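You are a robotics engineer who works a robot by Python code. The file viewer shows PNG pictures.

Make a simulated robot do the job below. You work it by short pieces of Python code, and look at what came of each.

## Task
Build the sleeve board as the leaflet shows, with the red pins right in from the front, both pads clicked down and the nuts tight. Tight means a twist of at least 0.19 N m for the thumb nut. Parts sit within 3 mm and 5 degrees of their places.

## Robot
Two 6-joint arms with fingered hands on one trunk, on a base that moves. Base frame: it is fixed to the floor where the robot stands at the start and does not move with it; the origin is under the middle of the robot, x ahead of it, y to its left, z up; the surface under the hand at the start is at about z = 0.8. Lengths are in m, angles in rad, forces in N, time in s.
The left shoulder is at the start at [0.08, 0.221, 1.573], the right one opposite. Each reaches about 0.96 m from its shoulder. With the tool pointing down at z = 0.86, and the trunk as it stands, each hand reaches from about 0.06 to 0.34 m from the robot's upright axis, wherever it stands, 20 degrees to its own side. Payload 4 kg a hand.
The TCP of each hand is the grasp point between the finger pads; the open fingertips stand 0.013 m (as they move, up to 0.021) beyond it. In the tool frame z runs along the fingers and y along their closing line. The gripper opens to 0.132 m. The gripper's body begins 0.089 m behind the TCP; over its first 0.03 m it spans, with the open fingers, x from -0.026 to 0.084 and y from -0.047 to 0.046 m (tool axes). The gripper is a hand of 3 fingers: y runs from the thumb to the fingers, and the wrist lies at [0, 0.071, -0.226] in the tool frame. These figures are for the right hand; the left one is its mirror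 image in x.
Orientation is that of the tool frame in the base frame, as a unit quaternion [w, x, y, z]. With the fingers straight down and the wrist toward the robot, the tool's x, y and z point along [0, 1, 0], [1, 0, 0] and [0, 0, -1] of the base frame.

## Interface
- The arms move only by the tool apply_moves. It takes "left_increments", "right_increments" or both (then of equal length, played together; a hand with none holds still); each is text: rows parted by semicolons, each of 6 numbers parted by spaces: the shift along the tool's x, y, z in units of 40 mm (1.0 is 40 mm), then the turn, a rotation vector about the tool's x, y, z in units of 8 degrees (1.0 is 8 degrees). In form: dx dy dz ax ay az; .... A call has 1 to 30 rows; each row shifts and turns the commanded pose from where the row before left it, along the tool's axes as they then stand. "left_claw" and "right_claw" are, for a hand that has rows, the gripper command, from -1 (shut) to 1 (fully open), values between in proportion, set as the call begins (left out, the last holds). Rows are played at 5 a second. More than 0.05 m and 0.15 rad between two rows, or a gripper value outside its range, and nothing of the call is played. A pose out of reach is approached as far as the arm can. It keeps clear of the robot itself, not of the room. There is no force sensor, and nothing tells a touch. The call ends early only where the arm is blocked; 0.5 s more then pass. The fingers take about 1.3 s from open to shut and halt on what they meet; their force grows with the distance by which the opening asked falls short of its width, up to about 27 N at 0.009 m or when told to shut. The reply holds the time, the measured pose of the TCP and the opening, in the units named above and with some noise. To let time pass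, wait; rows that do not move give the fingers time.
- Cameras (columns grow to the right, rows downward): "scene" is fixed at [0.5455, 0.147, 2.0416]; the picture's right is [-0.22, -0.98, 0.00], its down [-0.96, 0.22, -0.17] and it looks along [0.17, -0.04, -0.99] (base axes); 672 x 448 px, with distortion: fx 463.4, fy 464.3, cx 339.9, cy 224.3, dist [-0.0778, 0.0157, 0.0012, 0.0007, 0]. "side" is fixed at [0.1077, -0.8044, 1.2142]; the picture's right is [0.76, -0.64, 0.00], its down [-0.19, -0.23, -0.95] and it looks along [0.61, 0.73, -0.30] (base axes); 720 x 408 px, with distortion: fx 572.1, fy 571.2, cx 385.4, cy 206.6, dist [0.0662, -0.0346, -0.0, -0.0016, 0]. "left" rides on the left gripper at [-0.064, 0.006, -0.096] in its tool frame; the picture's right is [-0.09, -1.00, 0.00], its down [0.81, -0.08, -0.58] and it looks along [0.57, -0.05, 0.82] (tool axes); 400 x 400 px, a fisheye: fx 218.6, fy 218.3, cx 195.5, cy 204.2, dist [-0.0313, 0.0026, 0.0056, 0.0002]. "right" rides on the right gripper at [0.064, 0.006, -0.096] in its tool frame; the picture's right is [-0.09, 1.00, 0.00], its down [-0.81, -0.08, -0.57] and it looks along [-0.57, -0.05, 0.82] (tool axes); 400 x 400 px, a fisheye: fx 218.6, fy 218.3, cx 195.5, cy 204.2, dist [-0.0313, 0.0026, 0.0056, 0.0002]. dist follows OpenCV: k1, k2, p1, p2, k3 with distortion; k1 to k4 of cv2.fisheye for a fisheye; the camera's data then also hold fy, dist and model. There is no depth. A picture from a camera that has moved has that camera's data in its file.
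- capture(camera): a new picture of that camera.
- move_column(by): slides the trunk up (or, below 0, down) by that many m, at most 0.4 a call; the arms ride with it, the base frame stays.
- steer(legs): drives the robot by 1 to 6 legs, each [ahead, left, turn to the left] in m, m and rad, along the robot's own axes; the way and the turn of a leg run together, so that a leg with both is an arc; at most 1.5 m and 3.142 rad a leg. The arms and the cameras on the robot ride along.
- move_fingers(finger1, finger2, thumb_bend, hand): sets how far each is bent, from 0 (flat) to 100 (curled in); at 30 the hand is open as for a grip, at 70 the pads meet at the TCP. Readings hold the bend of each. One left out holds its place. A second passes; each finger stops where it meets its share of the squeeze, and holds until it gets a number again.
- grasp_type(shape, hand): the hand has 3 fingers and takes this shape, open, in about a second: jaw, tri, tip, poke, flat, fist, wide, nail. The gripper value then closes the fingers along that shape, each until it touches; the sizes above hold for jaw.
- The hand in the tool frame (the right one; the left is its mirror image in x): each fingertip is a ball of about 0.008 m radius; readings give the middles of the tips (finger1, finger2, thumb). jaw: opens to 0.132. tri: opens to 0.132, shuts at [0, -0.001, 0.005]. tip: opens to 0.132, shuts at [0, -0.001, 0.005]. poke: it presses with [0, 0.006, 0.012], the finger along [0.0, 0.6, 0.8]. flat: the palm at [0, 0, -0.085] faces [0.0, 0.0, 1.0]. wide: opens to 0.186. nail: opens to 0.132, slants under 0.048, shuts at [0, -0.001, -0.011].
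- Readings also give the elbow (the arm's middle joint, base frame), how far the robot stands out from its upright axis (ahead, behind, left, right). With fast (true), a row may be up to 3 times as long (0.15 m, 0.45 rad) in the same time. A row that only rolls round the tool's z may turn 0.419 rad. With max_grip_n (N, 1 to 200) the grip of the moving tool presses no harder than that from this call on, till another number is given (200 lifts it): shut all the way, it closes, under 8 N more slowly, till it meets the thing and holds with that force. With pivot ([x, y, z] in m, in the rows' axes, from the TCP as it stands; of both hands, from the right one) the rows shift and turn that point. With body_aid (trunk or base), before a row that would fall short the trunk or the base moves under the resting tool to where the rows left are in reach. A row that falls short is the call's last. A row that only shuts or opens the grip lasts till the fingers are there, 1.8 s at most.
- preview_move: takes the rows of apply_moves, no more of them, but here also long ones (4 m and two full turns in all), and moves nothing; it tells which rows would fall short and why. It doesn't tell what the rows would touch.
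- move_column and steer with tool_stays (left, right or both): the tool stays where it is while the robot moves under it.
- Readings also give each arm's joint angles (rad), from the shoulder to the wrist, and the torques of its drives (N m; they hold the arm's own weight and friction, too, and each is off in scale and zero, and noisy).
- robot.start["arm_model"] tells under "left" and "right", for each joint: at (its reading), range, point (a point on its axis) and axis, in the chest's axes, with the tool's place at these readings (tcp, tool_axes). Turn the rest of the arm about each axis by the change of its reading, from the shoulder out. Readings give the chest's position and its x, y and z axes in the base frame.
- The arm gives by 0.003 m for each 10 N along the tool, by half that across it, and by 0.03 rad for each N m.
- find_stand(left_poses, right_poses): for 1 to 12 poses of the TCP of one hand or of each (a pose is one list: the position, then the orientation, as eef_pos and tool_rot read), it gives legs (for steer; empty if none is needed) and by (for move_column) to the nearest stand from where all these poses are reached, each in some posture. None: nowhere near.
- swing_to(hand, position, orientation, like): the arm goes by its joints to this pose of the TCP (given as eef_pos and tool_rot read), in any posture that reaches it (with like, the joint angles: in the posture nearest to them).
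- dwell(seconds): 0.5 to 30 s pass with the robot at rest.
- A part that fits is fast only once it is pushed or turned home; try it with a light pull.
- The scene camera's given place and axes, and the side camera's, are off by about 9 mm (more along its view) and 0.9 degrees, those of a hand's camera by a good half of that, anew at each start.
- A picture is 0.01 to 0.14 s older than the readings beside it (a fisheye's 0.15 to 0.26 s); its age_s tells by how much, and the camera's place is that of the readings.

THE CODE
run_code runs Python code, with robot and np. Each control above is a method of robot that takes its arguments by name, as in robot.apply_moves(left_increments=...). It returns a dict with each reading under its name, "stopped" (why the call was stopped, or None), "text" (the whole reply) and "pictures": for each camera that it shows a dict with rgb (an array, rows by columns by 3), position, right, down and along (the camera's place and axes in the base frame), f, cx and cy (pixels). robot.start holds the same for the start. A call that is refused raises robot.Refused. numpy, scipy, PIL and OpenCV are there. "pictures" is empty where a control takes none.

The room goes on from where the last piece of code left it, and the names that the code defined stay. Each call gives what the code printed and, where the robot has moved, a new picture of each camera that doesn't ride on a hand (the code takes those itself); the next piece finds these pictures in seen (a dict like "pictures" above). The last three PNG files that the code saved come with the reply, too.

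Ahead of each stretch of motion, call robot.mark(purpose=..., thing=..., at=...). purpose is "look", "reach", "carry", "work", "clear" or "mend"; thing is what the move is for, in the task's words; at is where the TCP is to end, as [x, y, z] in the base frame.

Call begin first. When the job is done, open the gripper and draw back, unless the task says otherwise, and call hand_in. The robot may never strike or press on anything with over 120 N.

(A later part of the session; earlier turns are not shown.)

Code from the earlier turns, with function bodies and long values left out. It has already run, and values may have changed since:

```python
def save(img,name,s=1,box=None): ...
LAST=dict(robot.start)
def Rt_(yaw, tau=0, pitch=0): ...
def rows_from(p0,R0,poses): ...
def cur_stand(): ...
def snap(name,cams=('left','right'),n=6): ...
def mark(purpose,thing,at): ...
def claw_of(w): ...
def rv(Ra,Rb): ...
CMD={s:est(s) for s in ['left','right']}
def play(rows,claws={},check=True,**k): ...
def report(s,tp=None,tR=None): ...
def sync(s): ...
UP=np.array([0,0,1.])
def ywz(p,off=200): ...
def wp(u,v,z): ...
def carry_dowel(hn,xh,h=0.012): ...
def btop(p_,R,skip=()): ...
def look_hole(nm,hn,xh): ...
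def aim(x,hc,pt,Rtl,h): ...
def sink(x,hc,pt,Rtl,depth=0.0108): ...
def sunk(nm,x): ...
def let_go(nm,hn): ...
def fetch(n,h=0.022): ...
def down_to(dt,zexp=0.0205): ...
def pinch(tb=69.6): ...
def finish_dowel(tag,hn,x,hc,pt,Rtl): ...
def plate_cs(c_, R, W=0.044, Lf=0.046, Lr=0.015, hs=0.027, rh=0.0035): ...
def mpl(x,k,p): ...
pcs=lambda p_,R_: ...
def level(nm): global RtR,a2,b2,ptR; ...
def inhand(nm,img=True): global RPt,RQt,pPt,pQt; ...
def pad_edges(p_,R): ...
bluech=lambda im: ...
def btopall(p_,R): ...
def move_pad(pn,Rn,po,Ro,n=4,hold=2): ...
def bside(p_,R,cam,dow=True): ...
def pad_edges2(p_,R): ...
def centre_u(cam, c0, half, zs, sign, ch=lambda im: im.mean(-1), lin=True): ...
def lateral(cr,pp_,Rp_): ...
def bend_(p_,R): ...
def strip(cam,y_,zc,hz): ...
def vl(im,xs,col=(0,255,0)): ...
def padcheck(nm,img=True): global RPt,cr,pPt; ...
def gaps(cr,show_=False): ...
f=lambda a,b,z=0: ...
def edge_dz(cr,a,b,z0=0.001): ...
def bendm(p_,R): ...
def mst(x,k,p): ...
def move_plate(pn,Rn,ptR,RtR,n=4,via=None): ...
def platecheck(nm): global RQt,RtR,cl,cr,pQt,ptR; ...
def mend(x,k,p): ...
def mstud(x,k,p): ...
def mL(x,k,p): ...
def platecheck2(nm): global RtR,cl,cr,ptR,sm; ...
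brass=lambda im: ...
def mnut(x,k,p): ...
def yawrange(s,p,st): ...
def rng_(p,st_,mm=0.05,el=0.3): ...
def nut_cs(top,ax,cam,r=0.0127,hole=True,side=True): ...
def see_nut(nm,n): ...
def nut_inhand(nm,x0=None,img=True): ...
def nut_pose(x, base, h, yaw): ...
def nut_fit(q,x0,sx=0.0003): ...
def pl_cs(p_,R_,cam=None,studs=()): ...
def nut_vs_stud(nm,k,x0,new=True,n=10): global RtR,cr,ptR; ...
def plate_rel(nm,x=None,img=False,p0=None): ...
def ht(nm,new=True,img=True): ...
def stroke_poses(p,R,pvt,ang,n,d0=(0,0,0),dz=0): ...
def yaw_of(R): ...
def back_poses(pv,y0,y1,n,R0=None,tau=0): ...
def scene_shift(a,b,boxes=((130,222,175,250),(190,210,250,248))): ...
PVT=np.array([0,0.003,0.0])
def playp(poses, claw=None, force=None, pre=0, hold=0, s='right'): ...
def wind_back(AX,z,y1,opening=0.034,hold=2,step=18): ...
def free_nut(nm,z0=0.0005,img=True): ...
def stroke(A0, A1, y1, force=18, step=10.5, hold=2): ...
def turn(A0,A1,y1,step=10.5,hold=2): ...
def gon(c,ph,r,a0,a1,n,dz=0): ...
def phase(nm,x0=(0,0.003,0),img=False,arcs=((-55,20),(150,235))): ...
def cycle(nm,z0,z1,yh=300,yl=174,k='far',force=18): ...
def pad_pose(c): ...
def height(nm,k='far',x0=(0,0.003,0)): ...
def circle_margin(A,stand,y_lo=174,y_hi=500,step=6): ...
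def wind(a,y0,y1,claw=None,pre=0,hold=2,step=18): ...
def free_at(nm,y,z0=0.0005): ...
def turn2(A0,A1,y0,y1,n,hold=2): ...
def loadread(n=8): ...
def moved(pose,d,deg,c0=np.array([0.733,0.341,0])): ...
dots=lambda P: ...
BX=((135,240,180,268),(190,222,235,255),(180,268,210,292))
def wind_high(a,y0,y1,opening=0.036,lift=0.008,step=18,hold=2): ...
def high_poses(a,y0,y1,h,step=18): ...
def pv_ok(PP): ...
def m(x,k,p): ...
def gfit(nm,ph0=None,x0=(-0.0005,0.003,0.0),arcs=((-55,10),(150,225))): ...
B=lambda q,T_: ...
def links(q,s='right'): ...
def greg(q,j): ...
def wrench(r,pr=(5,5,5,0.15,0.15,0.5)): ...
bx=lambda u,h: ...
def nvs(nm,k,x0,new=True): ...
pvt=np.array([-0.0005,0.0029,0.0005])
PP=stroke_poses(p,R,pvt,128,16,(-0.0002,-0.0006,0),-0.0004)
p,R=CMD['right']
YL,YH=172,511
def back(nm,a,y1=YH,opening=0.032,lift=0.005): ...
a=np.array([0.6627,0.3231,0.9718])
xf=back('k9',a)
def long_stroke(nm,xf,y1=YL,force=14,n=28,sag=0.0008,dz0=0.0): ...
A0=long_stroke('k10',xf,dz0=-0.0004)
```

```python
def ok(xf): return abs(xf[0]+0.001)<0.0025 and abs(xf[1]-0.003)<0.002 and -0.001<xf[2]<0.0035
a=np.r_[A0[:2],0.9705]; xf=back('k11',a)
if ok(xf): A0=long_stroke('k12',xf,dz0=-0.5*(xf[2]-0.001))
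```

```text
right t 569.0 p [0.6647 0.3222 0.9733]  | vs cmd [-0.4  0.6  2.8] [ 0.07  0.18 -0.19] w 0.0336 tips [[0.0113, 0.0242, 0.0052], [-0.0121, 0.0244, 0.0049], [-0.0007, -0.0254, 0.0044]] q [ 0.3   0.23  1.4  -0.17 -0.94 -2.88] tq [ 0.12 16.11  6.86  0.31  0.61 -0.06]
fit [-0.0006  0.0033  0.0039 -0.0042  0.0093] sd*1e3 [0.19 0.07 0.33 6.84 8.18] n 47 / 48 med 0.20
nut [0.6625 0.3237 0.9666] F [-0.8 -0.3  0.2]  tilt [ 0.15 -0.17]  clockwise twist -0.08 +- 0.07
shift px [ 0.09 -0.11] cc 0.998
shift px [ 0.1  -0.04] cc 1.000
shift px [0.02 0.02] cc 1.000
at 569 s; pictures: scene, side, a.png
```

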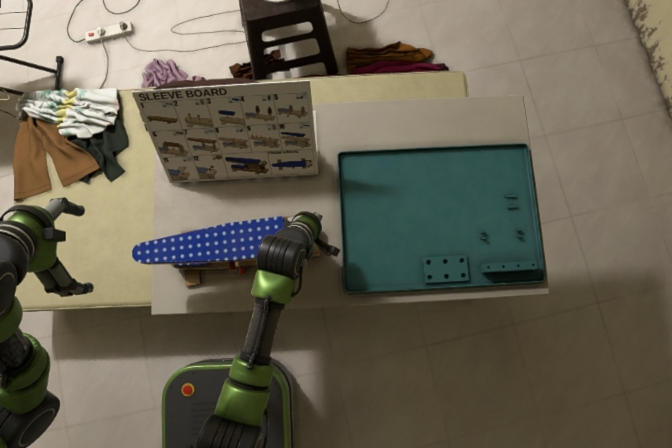

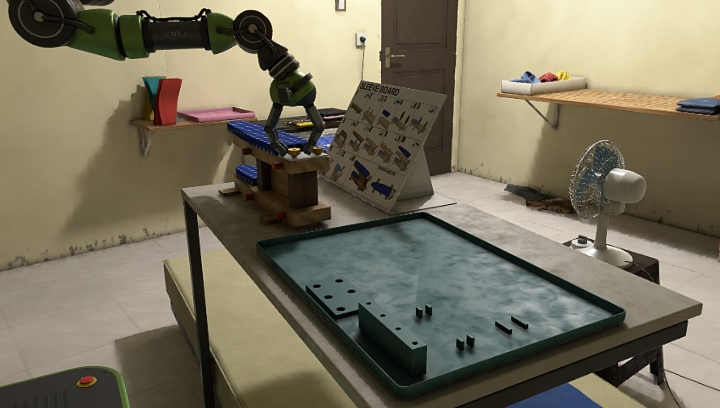

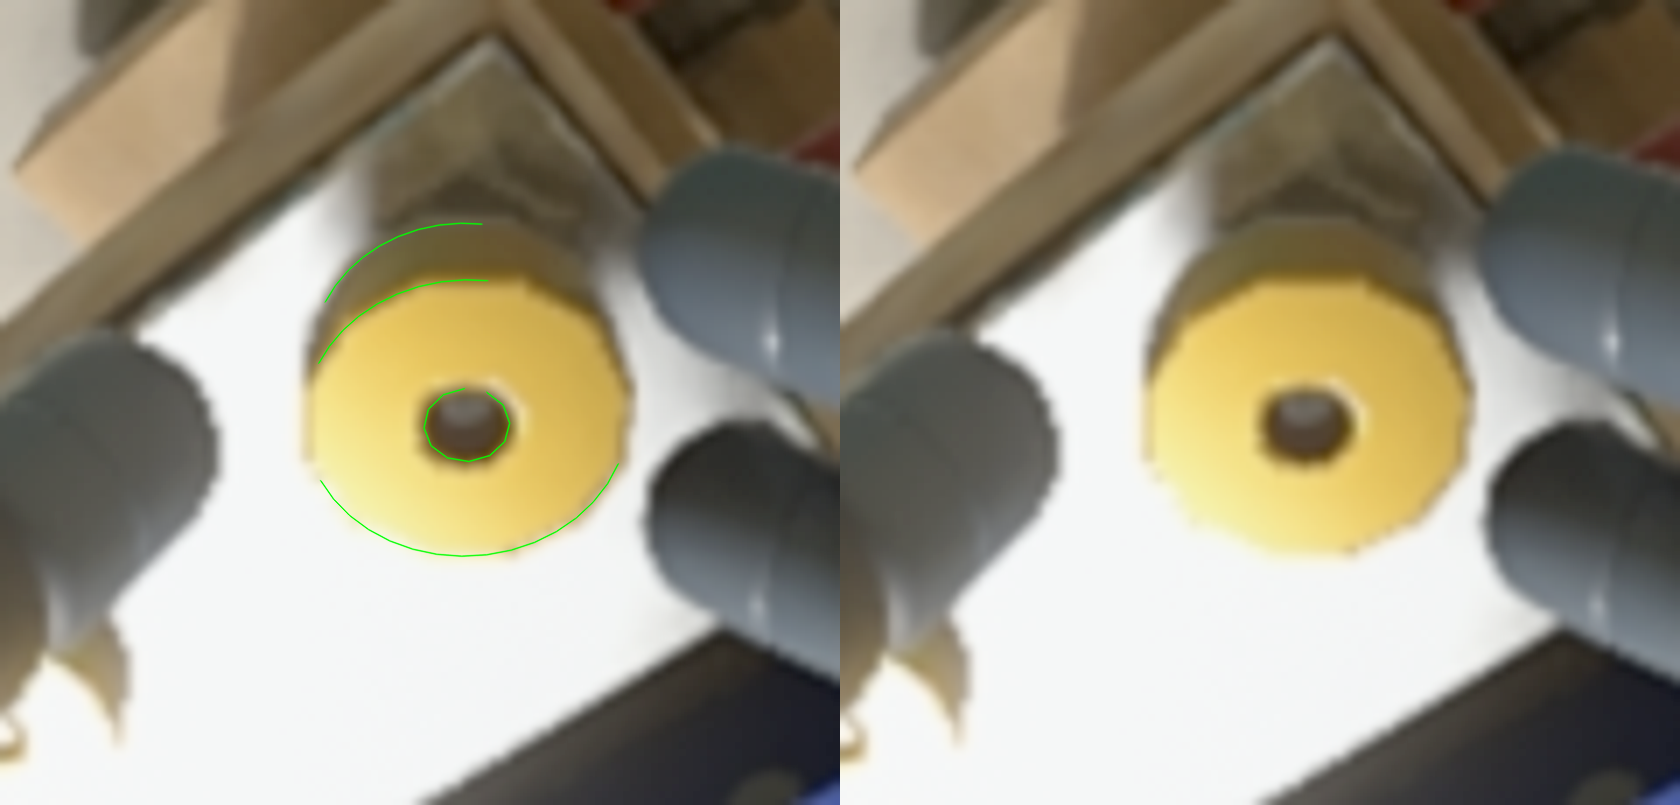

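```python
A0=long_stroke('k12',xf,dz0=-0.0012)
```

```text
right t 570.1 p [0.6662 0.3234 0.9717]  | vs cmd [1.4 2.  2.4] [ 0.04  0.21 -0.2 ] w 0.0169 tips [[0.0124, 0.0167, 0.0067], [-0.0119, 0.016, 0.0047], [0.0007, -0.0148, 0.0025]] q [ 0.3   0.23  1.39 -0.17 -0.94 -2.88] tq [-0.09 16.77  6.71  0.26  0.42 -0.15]
right t 576.7 p [0.664  0.3236 0.9706]  | vs cmd [-1.1  1.1  3. ] [ 0.13  0.01 -0.19] w 0.0178 tips [[0.0117, 0.0157, 0.0048], [-0.0112, 0.0148, 0.0036], [0.0007, -0.0148, 0.0025]] q [ 0.35  0.22  1.39  0.17 -0.93  2.88] tq [-0.74 17.02  6.84  0.7   0.47 -0.05]
F [-0.2  0.8  0.5]  tilt [ 0.07 -0.02]  clockwise twist -0.12 +- 0.07
k12a centre [ 0.7  3.3 -0.6] phase 21.8 amp 0.18 rms 0.14
k12b centre [-0.9  2.8  0.5] phase 27.3 amp 0.12 rms 0.09
k12b n 24 top - stud foot [ 0.46  1.13 17.28] on the axis: underside over plate 0.53
shift px [ 0.06 -0.19] cc 0.998
shift px [ 0.04 -0.03] cc 0.999
shift px [-0.01 -0.  ] cc 1.000
at 577 s; pictures: scene, side, b.png
```

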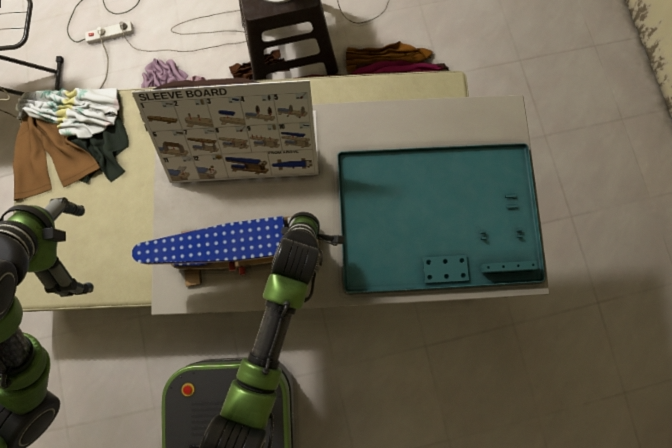

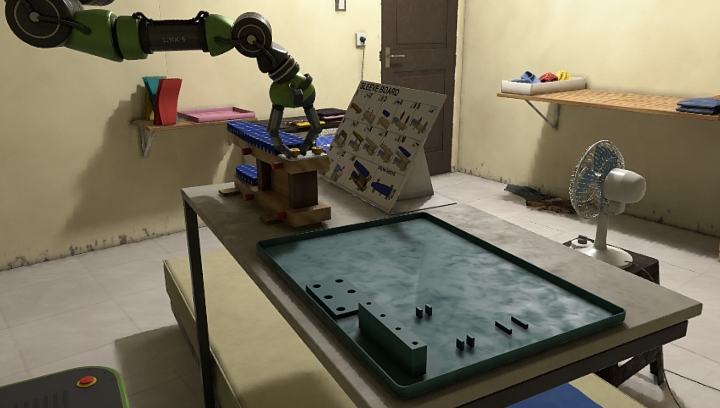

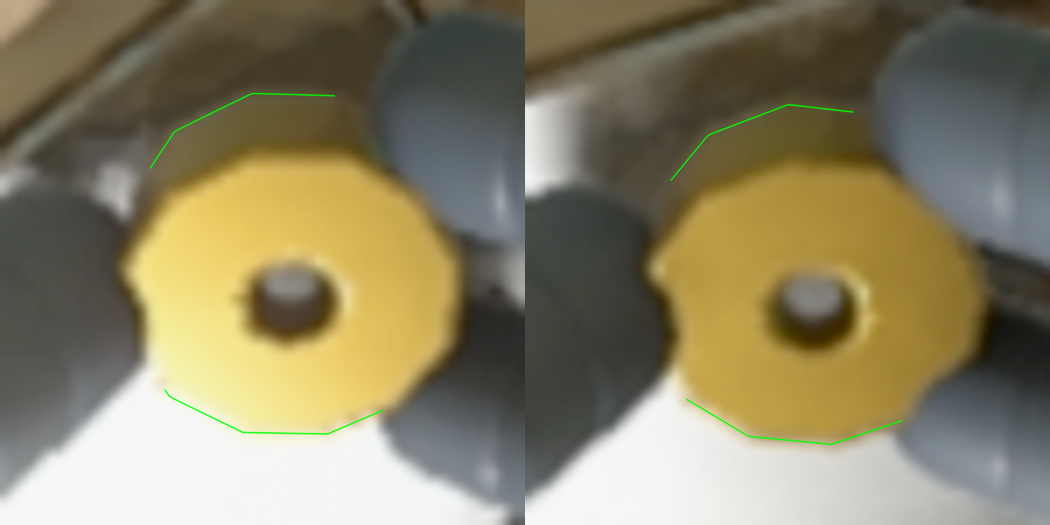

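```python
a=np.r_[A0[:2],0.9688]; xf=back('k13',a,lift=0.006)
```

```text
right t 582.9 p [0.6659 0.3223 0.9719]  | vs cmd [1.1 0.9 3.1] [ 0.13 -0.09 -0.33] w 0.031 tips [[0.0119, 0.0244, 0.0049], [-0.0122, 0.0229, 0.0047], [0.0005, -0.0251, 0.0044]] q [ 0.3   0.23  1.39 -0.16 -0.93 -2.88] tq [ 0.21 16.02  6.72  0.23  0.62 -0.02]
fit [-0.0008  0.0043  0.0032 -0.0052  0.0002] sd*1e3 [0.19 0.07 0.33 6.85 8.28] n 48 / 48 med 0.24
nut [0.6614 0.3242 0.9656] F [-0.6 -0.5 -0.2]  tilt [ 0.1  -0.16]  clockwise twist 0.02 +- 0.07
shift px [ 0.06 -0.19] cc 0.997
shift px [ 0.04 -0.03] cc 0.999
shift px [-0.01 -0.01] cc 1.000
at 583 s; pictures: scene, side, a.png
```

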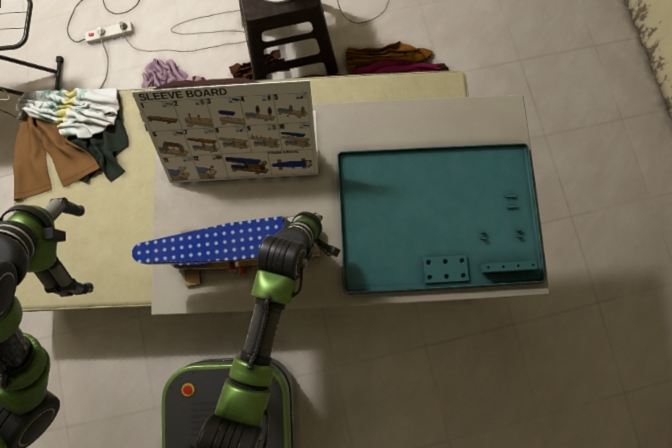

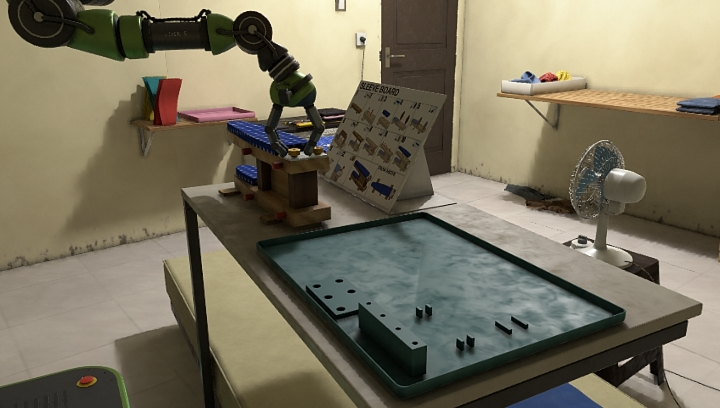

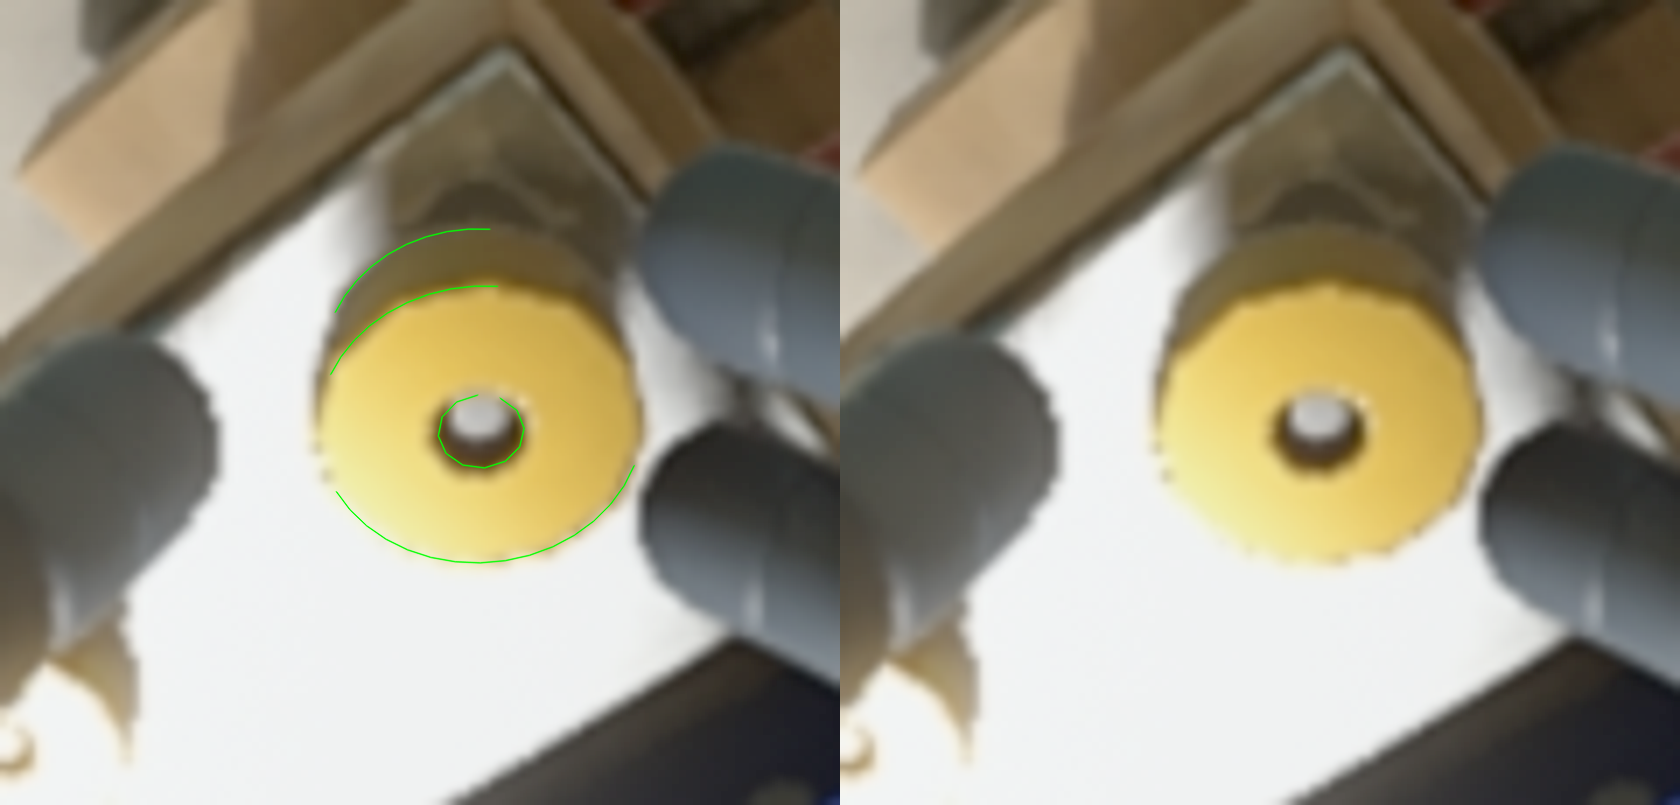

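```python
sync('right'); p,R=CMD['right']; print(p,yaw_of(R),rv(R,Rt_(yaw_of(R))),cur_stand())
```

```text
sync right [0.1 0.6 2.3] [ 0.    0.07 -0.21]
[0.6649 0.322  0.9711] 150.79453056420905 [0.0008 0.0661 0.    ] [np.float64(0.08157023476951569), np.float64(0.7156366513808848), np.float64(0.0015329251994329607), np.float64(1.5781)]
at 583 s; pictures: scene, side
```

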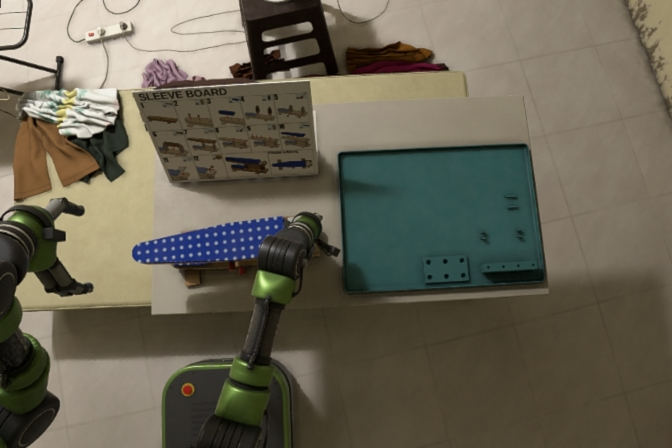

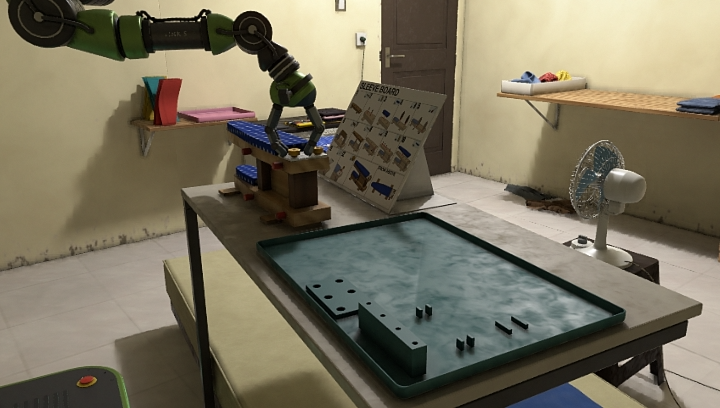

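```python
def long_stroke(nm,xf,y1=YL,force=14,n=28,sag=0.0007,dz0=0.0):
    p,R=CMD['right']; y0=yaw_of(R); y0+=360*(y0<171); a=p+R@PVT
    A0=a+0.7*(R@np.array([xf[0]+0.001,xf[1]-0.003,0]))+UP*dz0; drop=(y0-y1)/360*0.001
    mark('work','thumb nut',A0-UP*(sag+drop)-Rt_(y1)@PVT)
    playp([(A0,Rt_(y0))],claw=claw_of(0.006),force=force,hold=2); snap(nm+'a',('right',),n=6)
    playp([(A0-UP*(sag*min(1,k/2)+drop*k/n),Rt_(y0+(y1-y0)*k/n)) for k in range(1,n+1)],hold=1); print(wrench(LAST))
    snap(nm+'b',('right',),n=8); save(np.hstack([phase(nm+e)[1] for e in 'ab']),'b.png')
    try: height(nm+'b','near')
    except Exception as e: print('no height')
    snap('s_'+nm,('scene',),n=8); scene_shift('s_k7','s_'+nm,boxes=BX); sync('right'); return A0
A0=long_stroke('k14',xf,dz0=-0.0008); print(A0)
```

```text
right t 584.1 p [0.6643 0.323  0.9702]  | vs cmd [ 0.2  0.7 -0.1] [ 0.16 -0.02 -0.22] w 0.0183 tips [[0.0116, 0.0168, 0.005], [-0.012, 0.0165, 0.0048], [-0.0001, -0.0166, 0.003]] q [ 0.3   0.22  1.39 -0.17 -0.93 -2.88] tq [-0.68 16.35  7.19  0.44  0.44 -0.09]
right t 590.3 p [0.664  0.3244 0.9696]  | vs cmd [-0.4  1.   0.9] [ 0.03  0.   -0.17] w 0.0181 tips [[0.0121, 0.0145, 0.0044], [-0.0124, 0.0162, 0.0048], [0.0005, -0.0146, 0.0029]] q [ 0.35  0.22  1.39  0.17 -0.93  2.87] tq [-0.47 16.52  6.21  0.29  0.35 -0.03]
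F [-0.5  0.3 -0.6]  tilt [-0.12  0.11]  clockwise twist 0.12 +- 0.07
k14a centre [-0.1  3.6 -1. ] phase 1.4 amp 0.18 rms 0.10
k14b centre [-1.1  3.2  0.2] phase 25.6 amp 0.13 rms 0.07
k14b n 24 top - stud foot [ 0.45  1.32 16.14] on the axis: underside over plate -0.36
shift px [-0.07 -0.47] cc 0.993
shift px [-0.13 -0.03] cc 0.998
shift px [ 0.01 -0.02] cc 0.999
sync right [-0.2  0.1  1.2] [ 0.    0.   -0.01]
[0.6614 0.3238 0.9703]
at 590 s; pictures: scene, side, b.png
```

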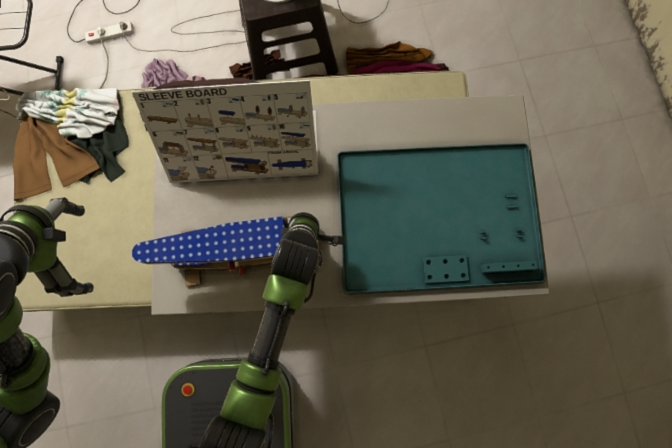

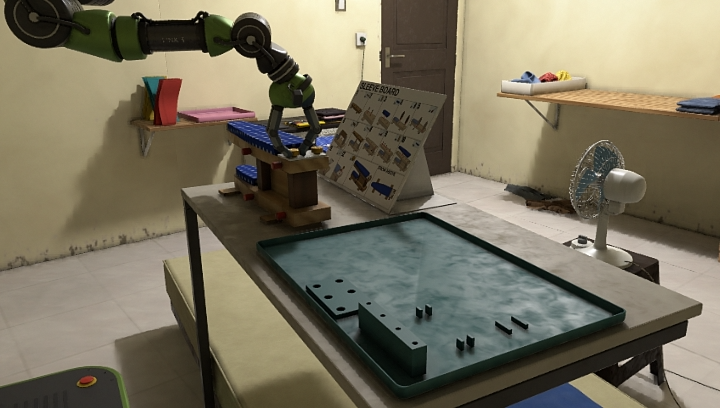

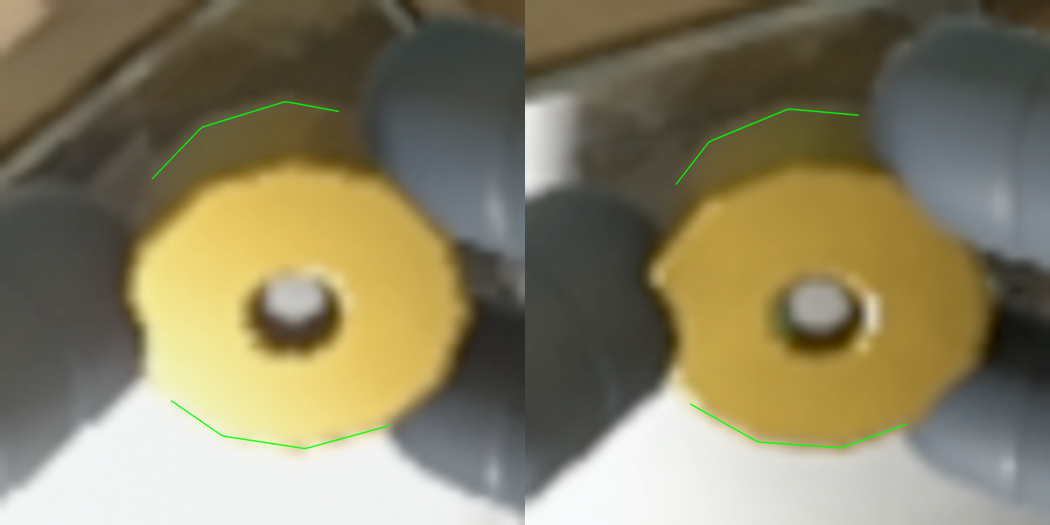

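```python
a=np.array([0.6616,0.3238,0.9700]); xf=back('k15',a,lift=0.0055); sync('right')
```

```text
right t 596.5 p [0.6643 0.3236 0.9707]  | vs cmd [0.1 1.2 0.7] [ 0.08  0.01 -0.17] w 0.0325 tips [[0.0122, 0.0246, 0.0045], [-0.0116, 0.0245, 0.0052], [0.0001, -0.0254, 0.0039]] q [ 0.3   0.22  1.39 -0.17 -0.93 -2.88] tq [ 0.18 15.98  6.61  0.29  0.6  -0.07]
fit [-0.0008  0.0029  0.0021 -0.0058  0.0018] sd*1e3 [0.2  0.06 0.33 6.82 8.22] n 48 / 48 med 0.25
nut [0.6621 0.3244 0.9679] F [-0.6 -0.5 -0.3]  tilt [ 0.16 -0.15]  clockwise twist -0.08 +- 0.07
shift px [-0.08 -0.17] cc 0.997
shift px [-0.07 -0.03] cc 0.999
shift px [-0.02 -0.01] cc 1.000
sync right [ 0.4 -0.1 -1. ] [ 0.    0.   -0.02]
at 597 s; pictures: scene, side, a.png
```

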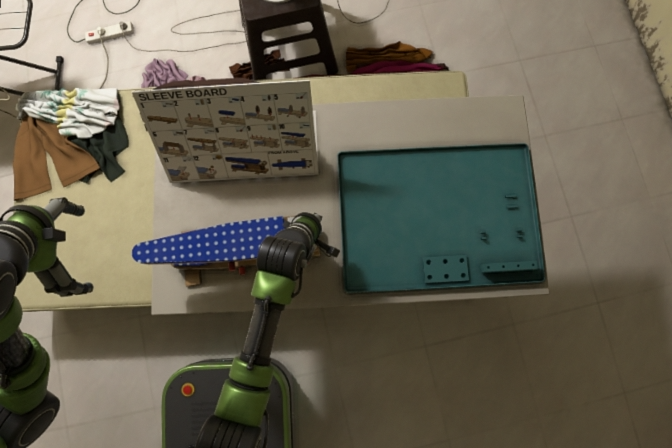

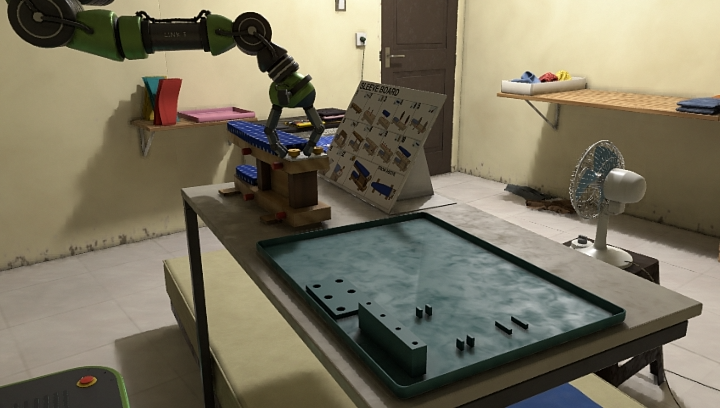

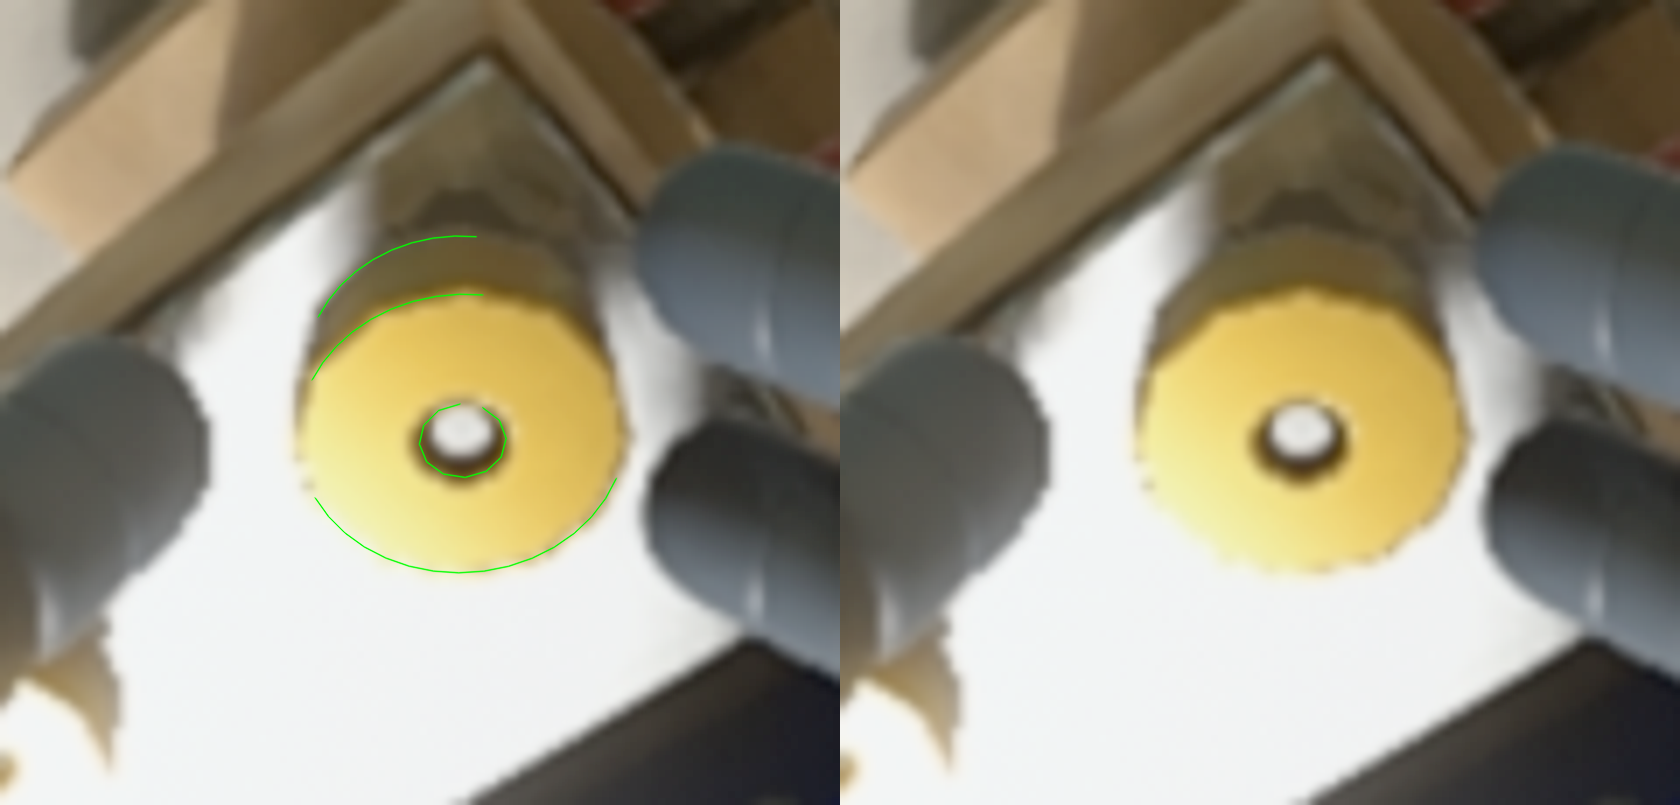

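```python
A0=long_stroke('k16',xf,dz0=-0.0003); print(A0)
```

```text
right t 597.9 p [0.6641 0.3235 0.9702]  | vs cmd [-0.5  1.4  1.5] [ 0.2   0.14 -0.19] w 0.0156 tips [[0.0115, 0.0155, 0.0053], [-0.0117, 0.0155, 0.005], [-0.0006, -0.0169, 0.0036]] q [ 0.3   0.22  1.39 -0.16 -0.93 -2.88] tq [ 0.05 16.9   6.94  0.13  0.74 -0.08]
right t 604.1 p [0.6643 0.3236 0.9683]  | vs cmd [-0.7  0.5  1.2] [ 0.23  0.23 -0.  ] w 0.0133 tips [[0.012, 0.01, 0.0046], [-0.0124, 0.011, 0.0042], [0.0009, -0.0119, 0.0019]] q [ 0.35  0.23  1.38  0.18 -0.93  2.87] tq [ 0.21 15.72  6.89  0.04  0.61 -0.11]
F [-1.1 -0.7 -0.3]  tilt [-0.18 -0.09]  clockwise twist 0.19 +- 0.07
k16a centre [ 0.1  2.4 -0.1] phase 5.4 amp 0.06 rms 0.13
k16b centre [-0.8  2.4  0.9] phase 13.8 amp 0.07 rms 0.17
k16b n 24 top - stud foot [ 0.47  1.41 15.18] on the axis: underside over plate -1.15
shift px [ 0.03 -0.16] cc 0.997
shift px [ 0.05 -0.04] cc 1.000
shift px [-0.02 -0.02] cc 1.000
sync right [-0.6  0.   1.6] [ 0.    0.   -0.09]
[0.662  0.3235 0.9687]
at 604 s; pictures: scene, side, b.png
```

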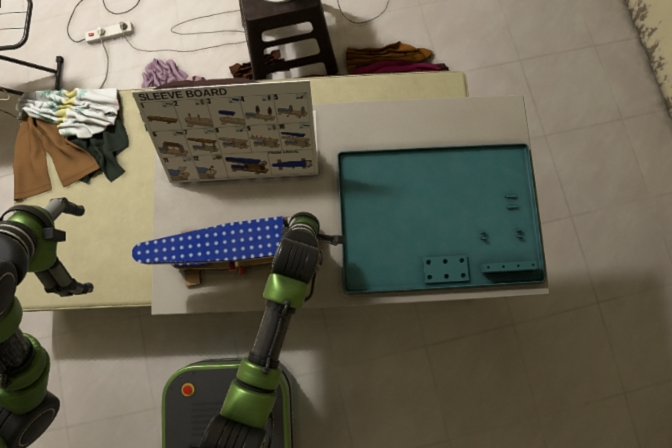

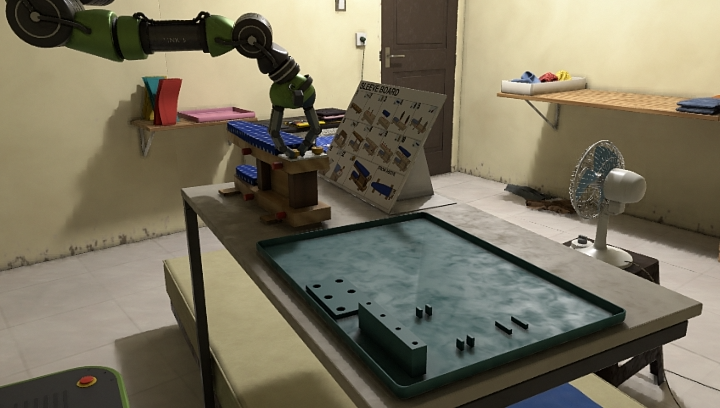

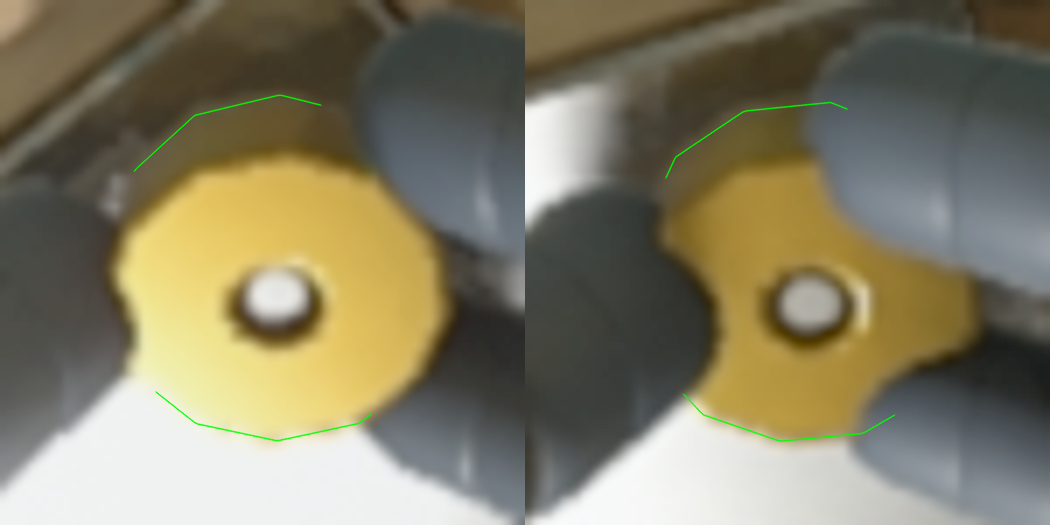

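```python
p,R=CMD['right']; print(p+R@PVT)
a=np.array([0.6620,0.3236,0.9703]); xf=back('k17',a,y1=385,lift=0.005)
save(gfit('k17',x0=xf[:3]),'b.png')
```

```text
[0.6614 0.3236 0.9687]
right t 608.9 p [0.6593 0.322  0.9709]  | vs cmd [ 0.  -0.3  0.6] [-0.06  0.1  -0.17] w 0.0309 tips [[0.0118, 0.0234, 0.0048], [-0.012, 0.0239, 0.0052], [-0.0007, -0.0246, 0.0048]] q [ 0.24  0.63  0.76 -0.45 -1.93 -0.72] tq [-0.5  21.56  5.53  0.03 -0.43 -0.03]
fit [-0.0007  0.0036  0.0017 -0.0207  0.0084] sd*1e3 [0.2  0.06 0.33 7.14 8.12] n 48 / 48 med 0.22
nut [0.6629 0.3232 0.9686] F [-0.7  0.6  1.9]  tilt [-0.14 -0.05]  clockwise twist 0.02 +- 0.06
shift px [ 0.06 -0.16] cc 0.997
shift px [ 0.06 -0.05] cc 1.000
shift px [-0.03 -0.  ] cc 1.000
k17 centre [-1.1  3.6  1.9] phase 16.0 amp 0.13 rms 0.04
k17 gon [-0.2  3.6  0.4] phase 16.5
at 609 s; pictures: scene, side, a.png, b.png
```

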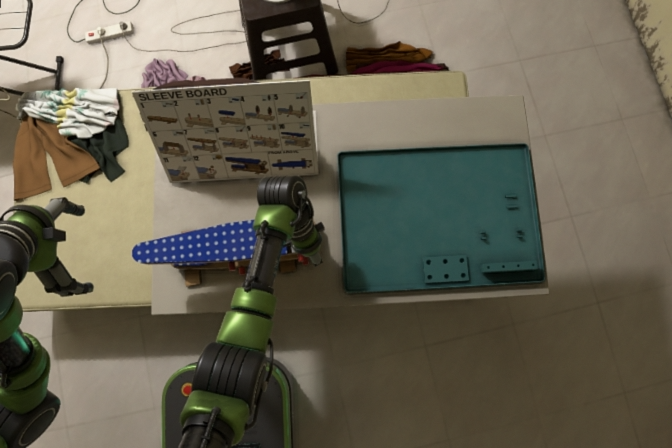

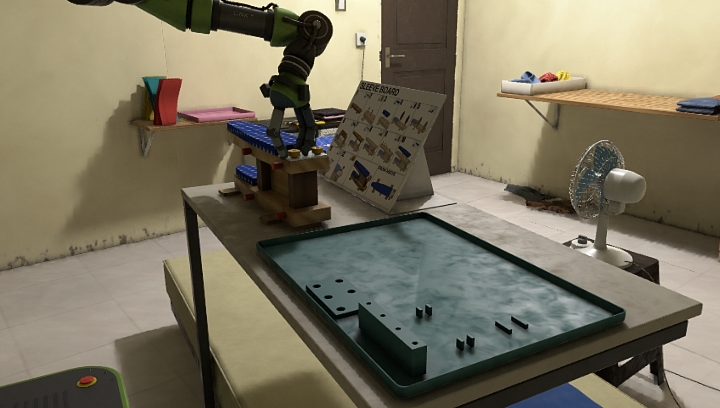

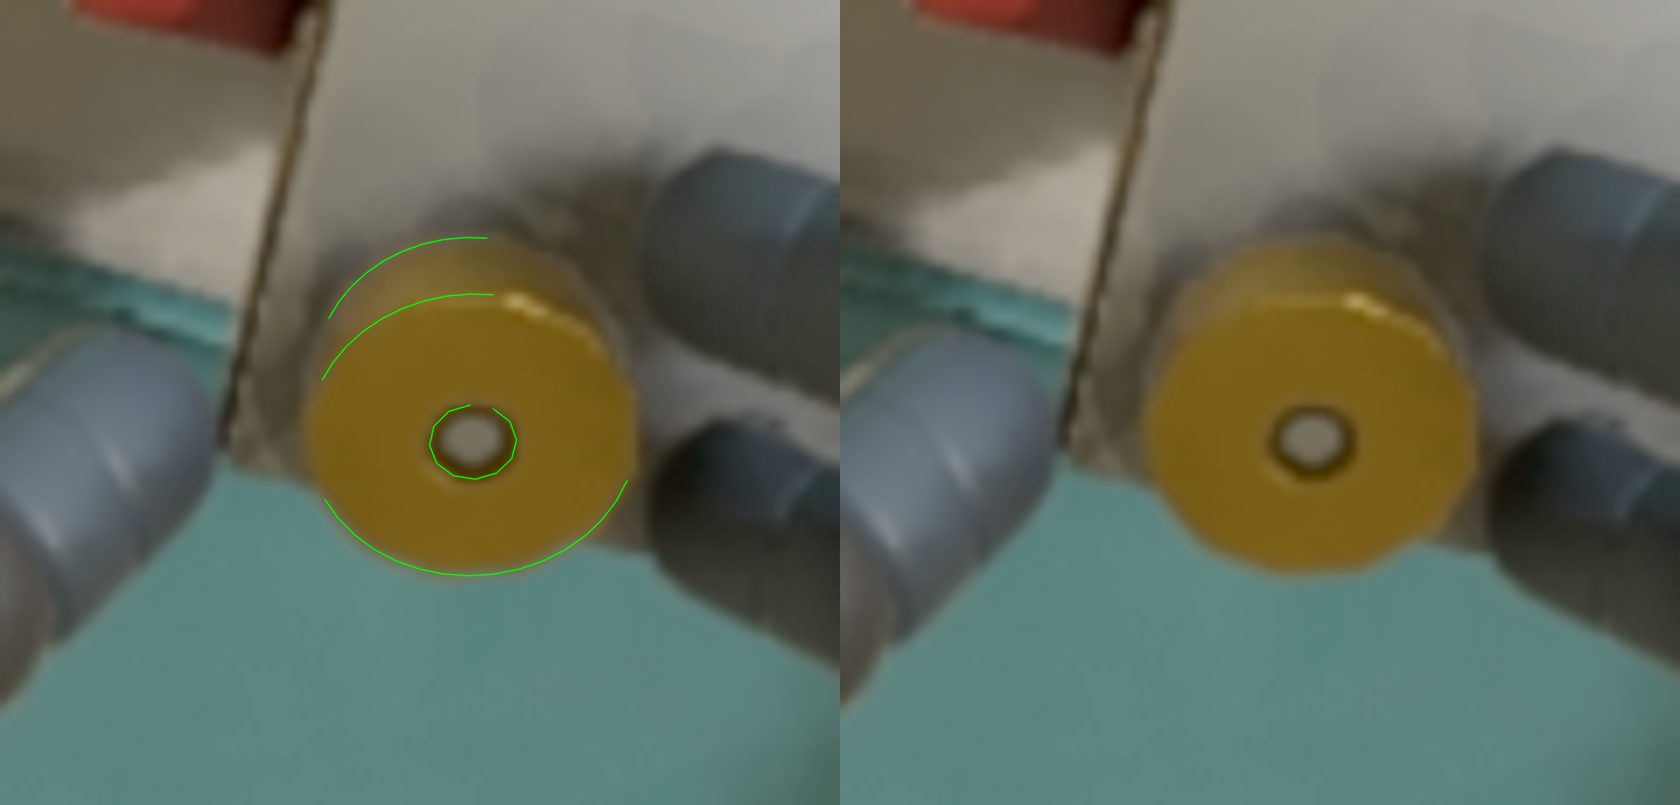

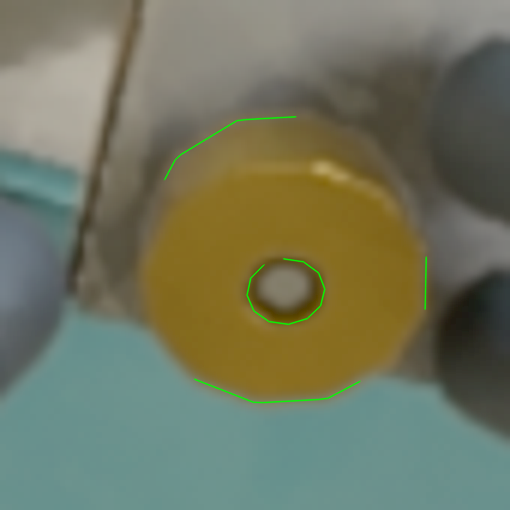

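```python
p,R=CMD['right']; Ac=p+R@PVT+R@np.array([0,0.0004,0])-UP*0.0014
mark('work','thumb nut',Ac-Rt_(320)@PVT)
playp([(Ac,Rt_(385))],claw=claw_of(0.027),hold=0)
playp([],claw=-1,force=200,hold=3); snap('k18',('right',),n=8); print(wrench(LAST))
T_=np.array(LAST['right_fingertips'])
if abs(T_[0,1]-T_[1,1])<0.003:
    turn2(Ac,Ac,385,365,4,hold=0); snap('k19',('right',),n=8); print(wrench(LAST))
    save(np.hstack([gfit(n_,ph0=16,arcs=((-50,-5),(165,220))) for n_ in('k18','k19')]),'a.png'); print(LAST['right_bend'])
    snap('s_k19',('scene',),n=8); scene_shift('s_k7','s_k19',boxes=BX)
else: save(gfit('k18',ph0=16),'a.png')
```

```text
right t 609.7 p [0.6597 0.3224 0.9697]  | vs cmd [ 0.  -0.1  0.8] [-0.01  0.03 -0.28] w 0.0258 tips [[0.0121, 0.0204, 0.0044], [-0.012, 0.0197, 0.0045], [0.0, -0.021, 0.0039]] q [ 0.24  0.63  0.75 -0.45 -1.92 -0.72] tq [-0.38 21.13  5.2   0.11 -0.37 -0.15]
right t 611.1 p [0.6597 0.3229 0.9691]  | vs cmd [0.  0.4 0.2] [-0.   -0.12 -0.34] w 0.0181 tips [[0.012, 0.0163, 0.0051], [-0.0124, 0.0175, 0.005], [0.0002, -0.0155, 0.003]] q [ 0.24  0.63  0.76 -0.44 -1.92 -0.72] tq [ 0.29 22.83  5.16 -0.2  -0.19  0.01]
F [ 0.1 -1.2  1.4]  tilt [-0.02  0.02]  clockwise twist -0.04 +- 0.06
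right t 612.4 p [0.659  0.3239 0.969 ]  | vs cmd [-0.4  0.4  0.1] [0.02 0.14 0.16] w 0.0182 tips [[0.0113, 0.0131, 0.0045], [-0.0116, 0.0162, 0.004], [-0.0001, -0.0139, 0.0025]] q [ 0.28  0.7   0.62 -0.26 -1.97 -0.39] tq [ 1.7  23.13  4.78 -0.26 -0.23  0.31]
F [-0.3 -3.  -0.1]  tilt [ 0.11 -0.01]  clockwise twist 0.21 +- 0.05
k18 gon [-0.7  3.5 -1.2] phase 15.3
k19 gon [-1.   3.2 -1.6] phase 25.9
[67.0, 65.0, 65.0]
shift px [ 0.29 -0.06] cc 0.998
shift px [ 0.32 -0.04] cc 0.998
shift px [-0.01 -0.01] cc 1.000
at 612 s; pictures: scene, side, a.png
```

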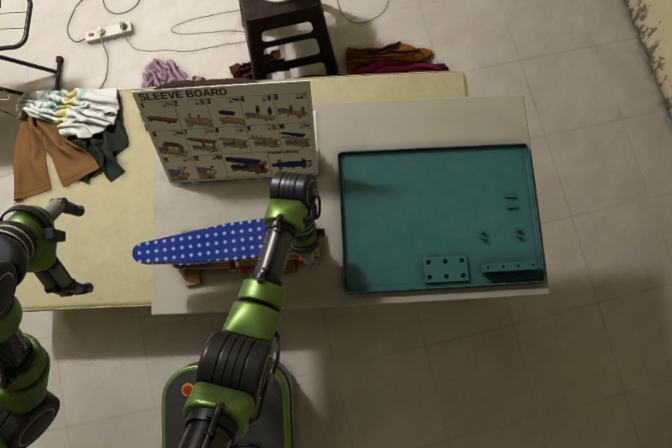

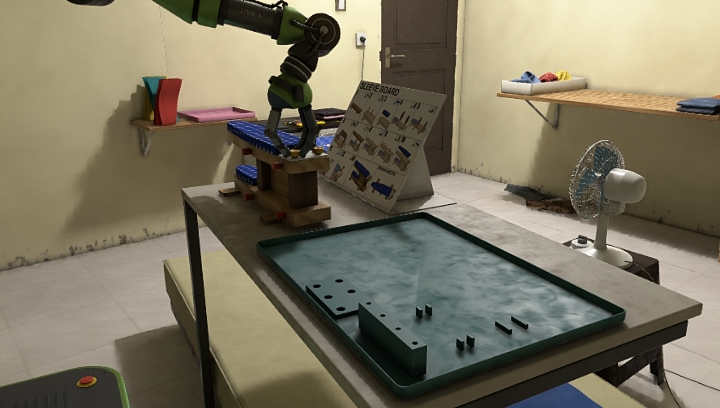

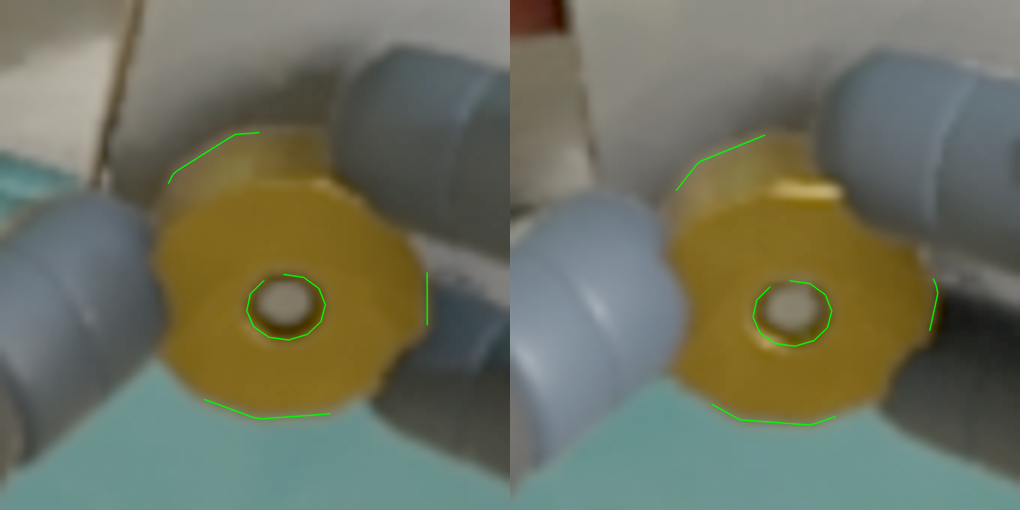

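```python
turn2(Ac,Ac,365,350,3,hold=0); snap('k20',('right',),n=8); print(wrench(LAST))
save(np.hstack([gfit('k19',ph0=26,arcs=((-50,-5),(165,220))),gfit('k20',arcs=((-50,-5),(165,220)))]),'a.png'); print(LAST['right_bend'])
snap('s_k20',('scene',),n=8); scene_shift('s_k7','s_k20',boxes=BX)
```

```text
right t 613.5 p [0.6593 0.324  0.9688]  | vs cmd [-0.1 -0.3 -0.1] [-0.01  0.1   0.13] w 0.0168 tips [[0.0125, 0.0107, 0.0029], [-0.0118, 0.0135, 0.0041], [0.0003, -0.0121, 0.0022]] q [ 0.31  0.73  0.57 -0.1  -1.99 -0.14] tq [ 1.22 24.12  5.    0.03 -0.43  0.2 ]
F [-0.5 -2.1  1.3]  tilt [ 0.1 -0. ]  clockwise twist 0.17 +- 0.05
k19 gon [-1.   3.2 -1.7] phase 26.5
k20 centre [-1.6  4.1 -0.6] phase 19.5 amp 0.15 rms 0.04
k20 gon [-0.6  3.9 -2.1] phase 20.0
[69.0, 67.0, 66.0]
shift px [0.38 0.04] cc 0.997
shift px [ 0.37 -0.04] cc 0.998
shift px [-0.02 -0.01] cc 1.000
at 614 s; pictures: scene, side, a.png
```

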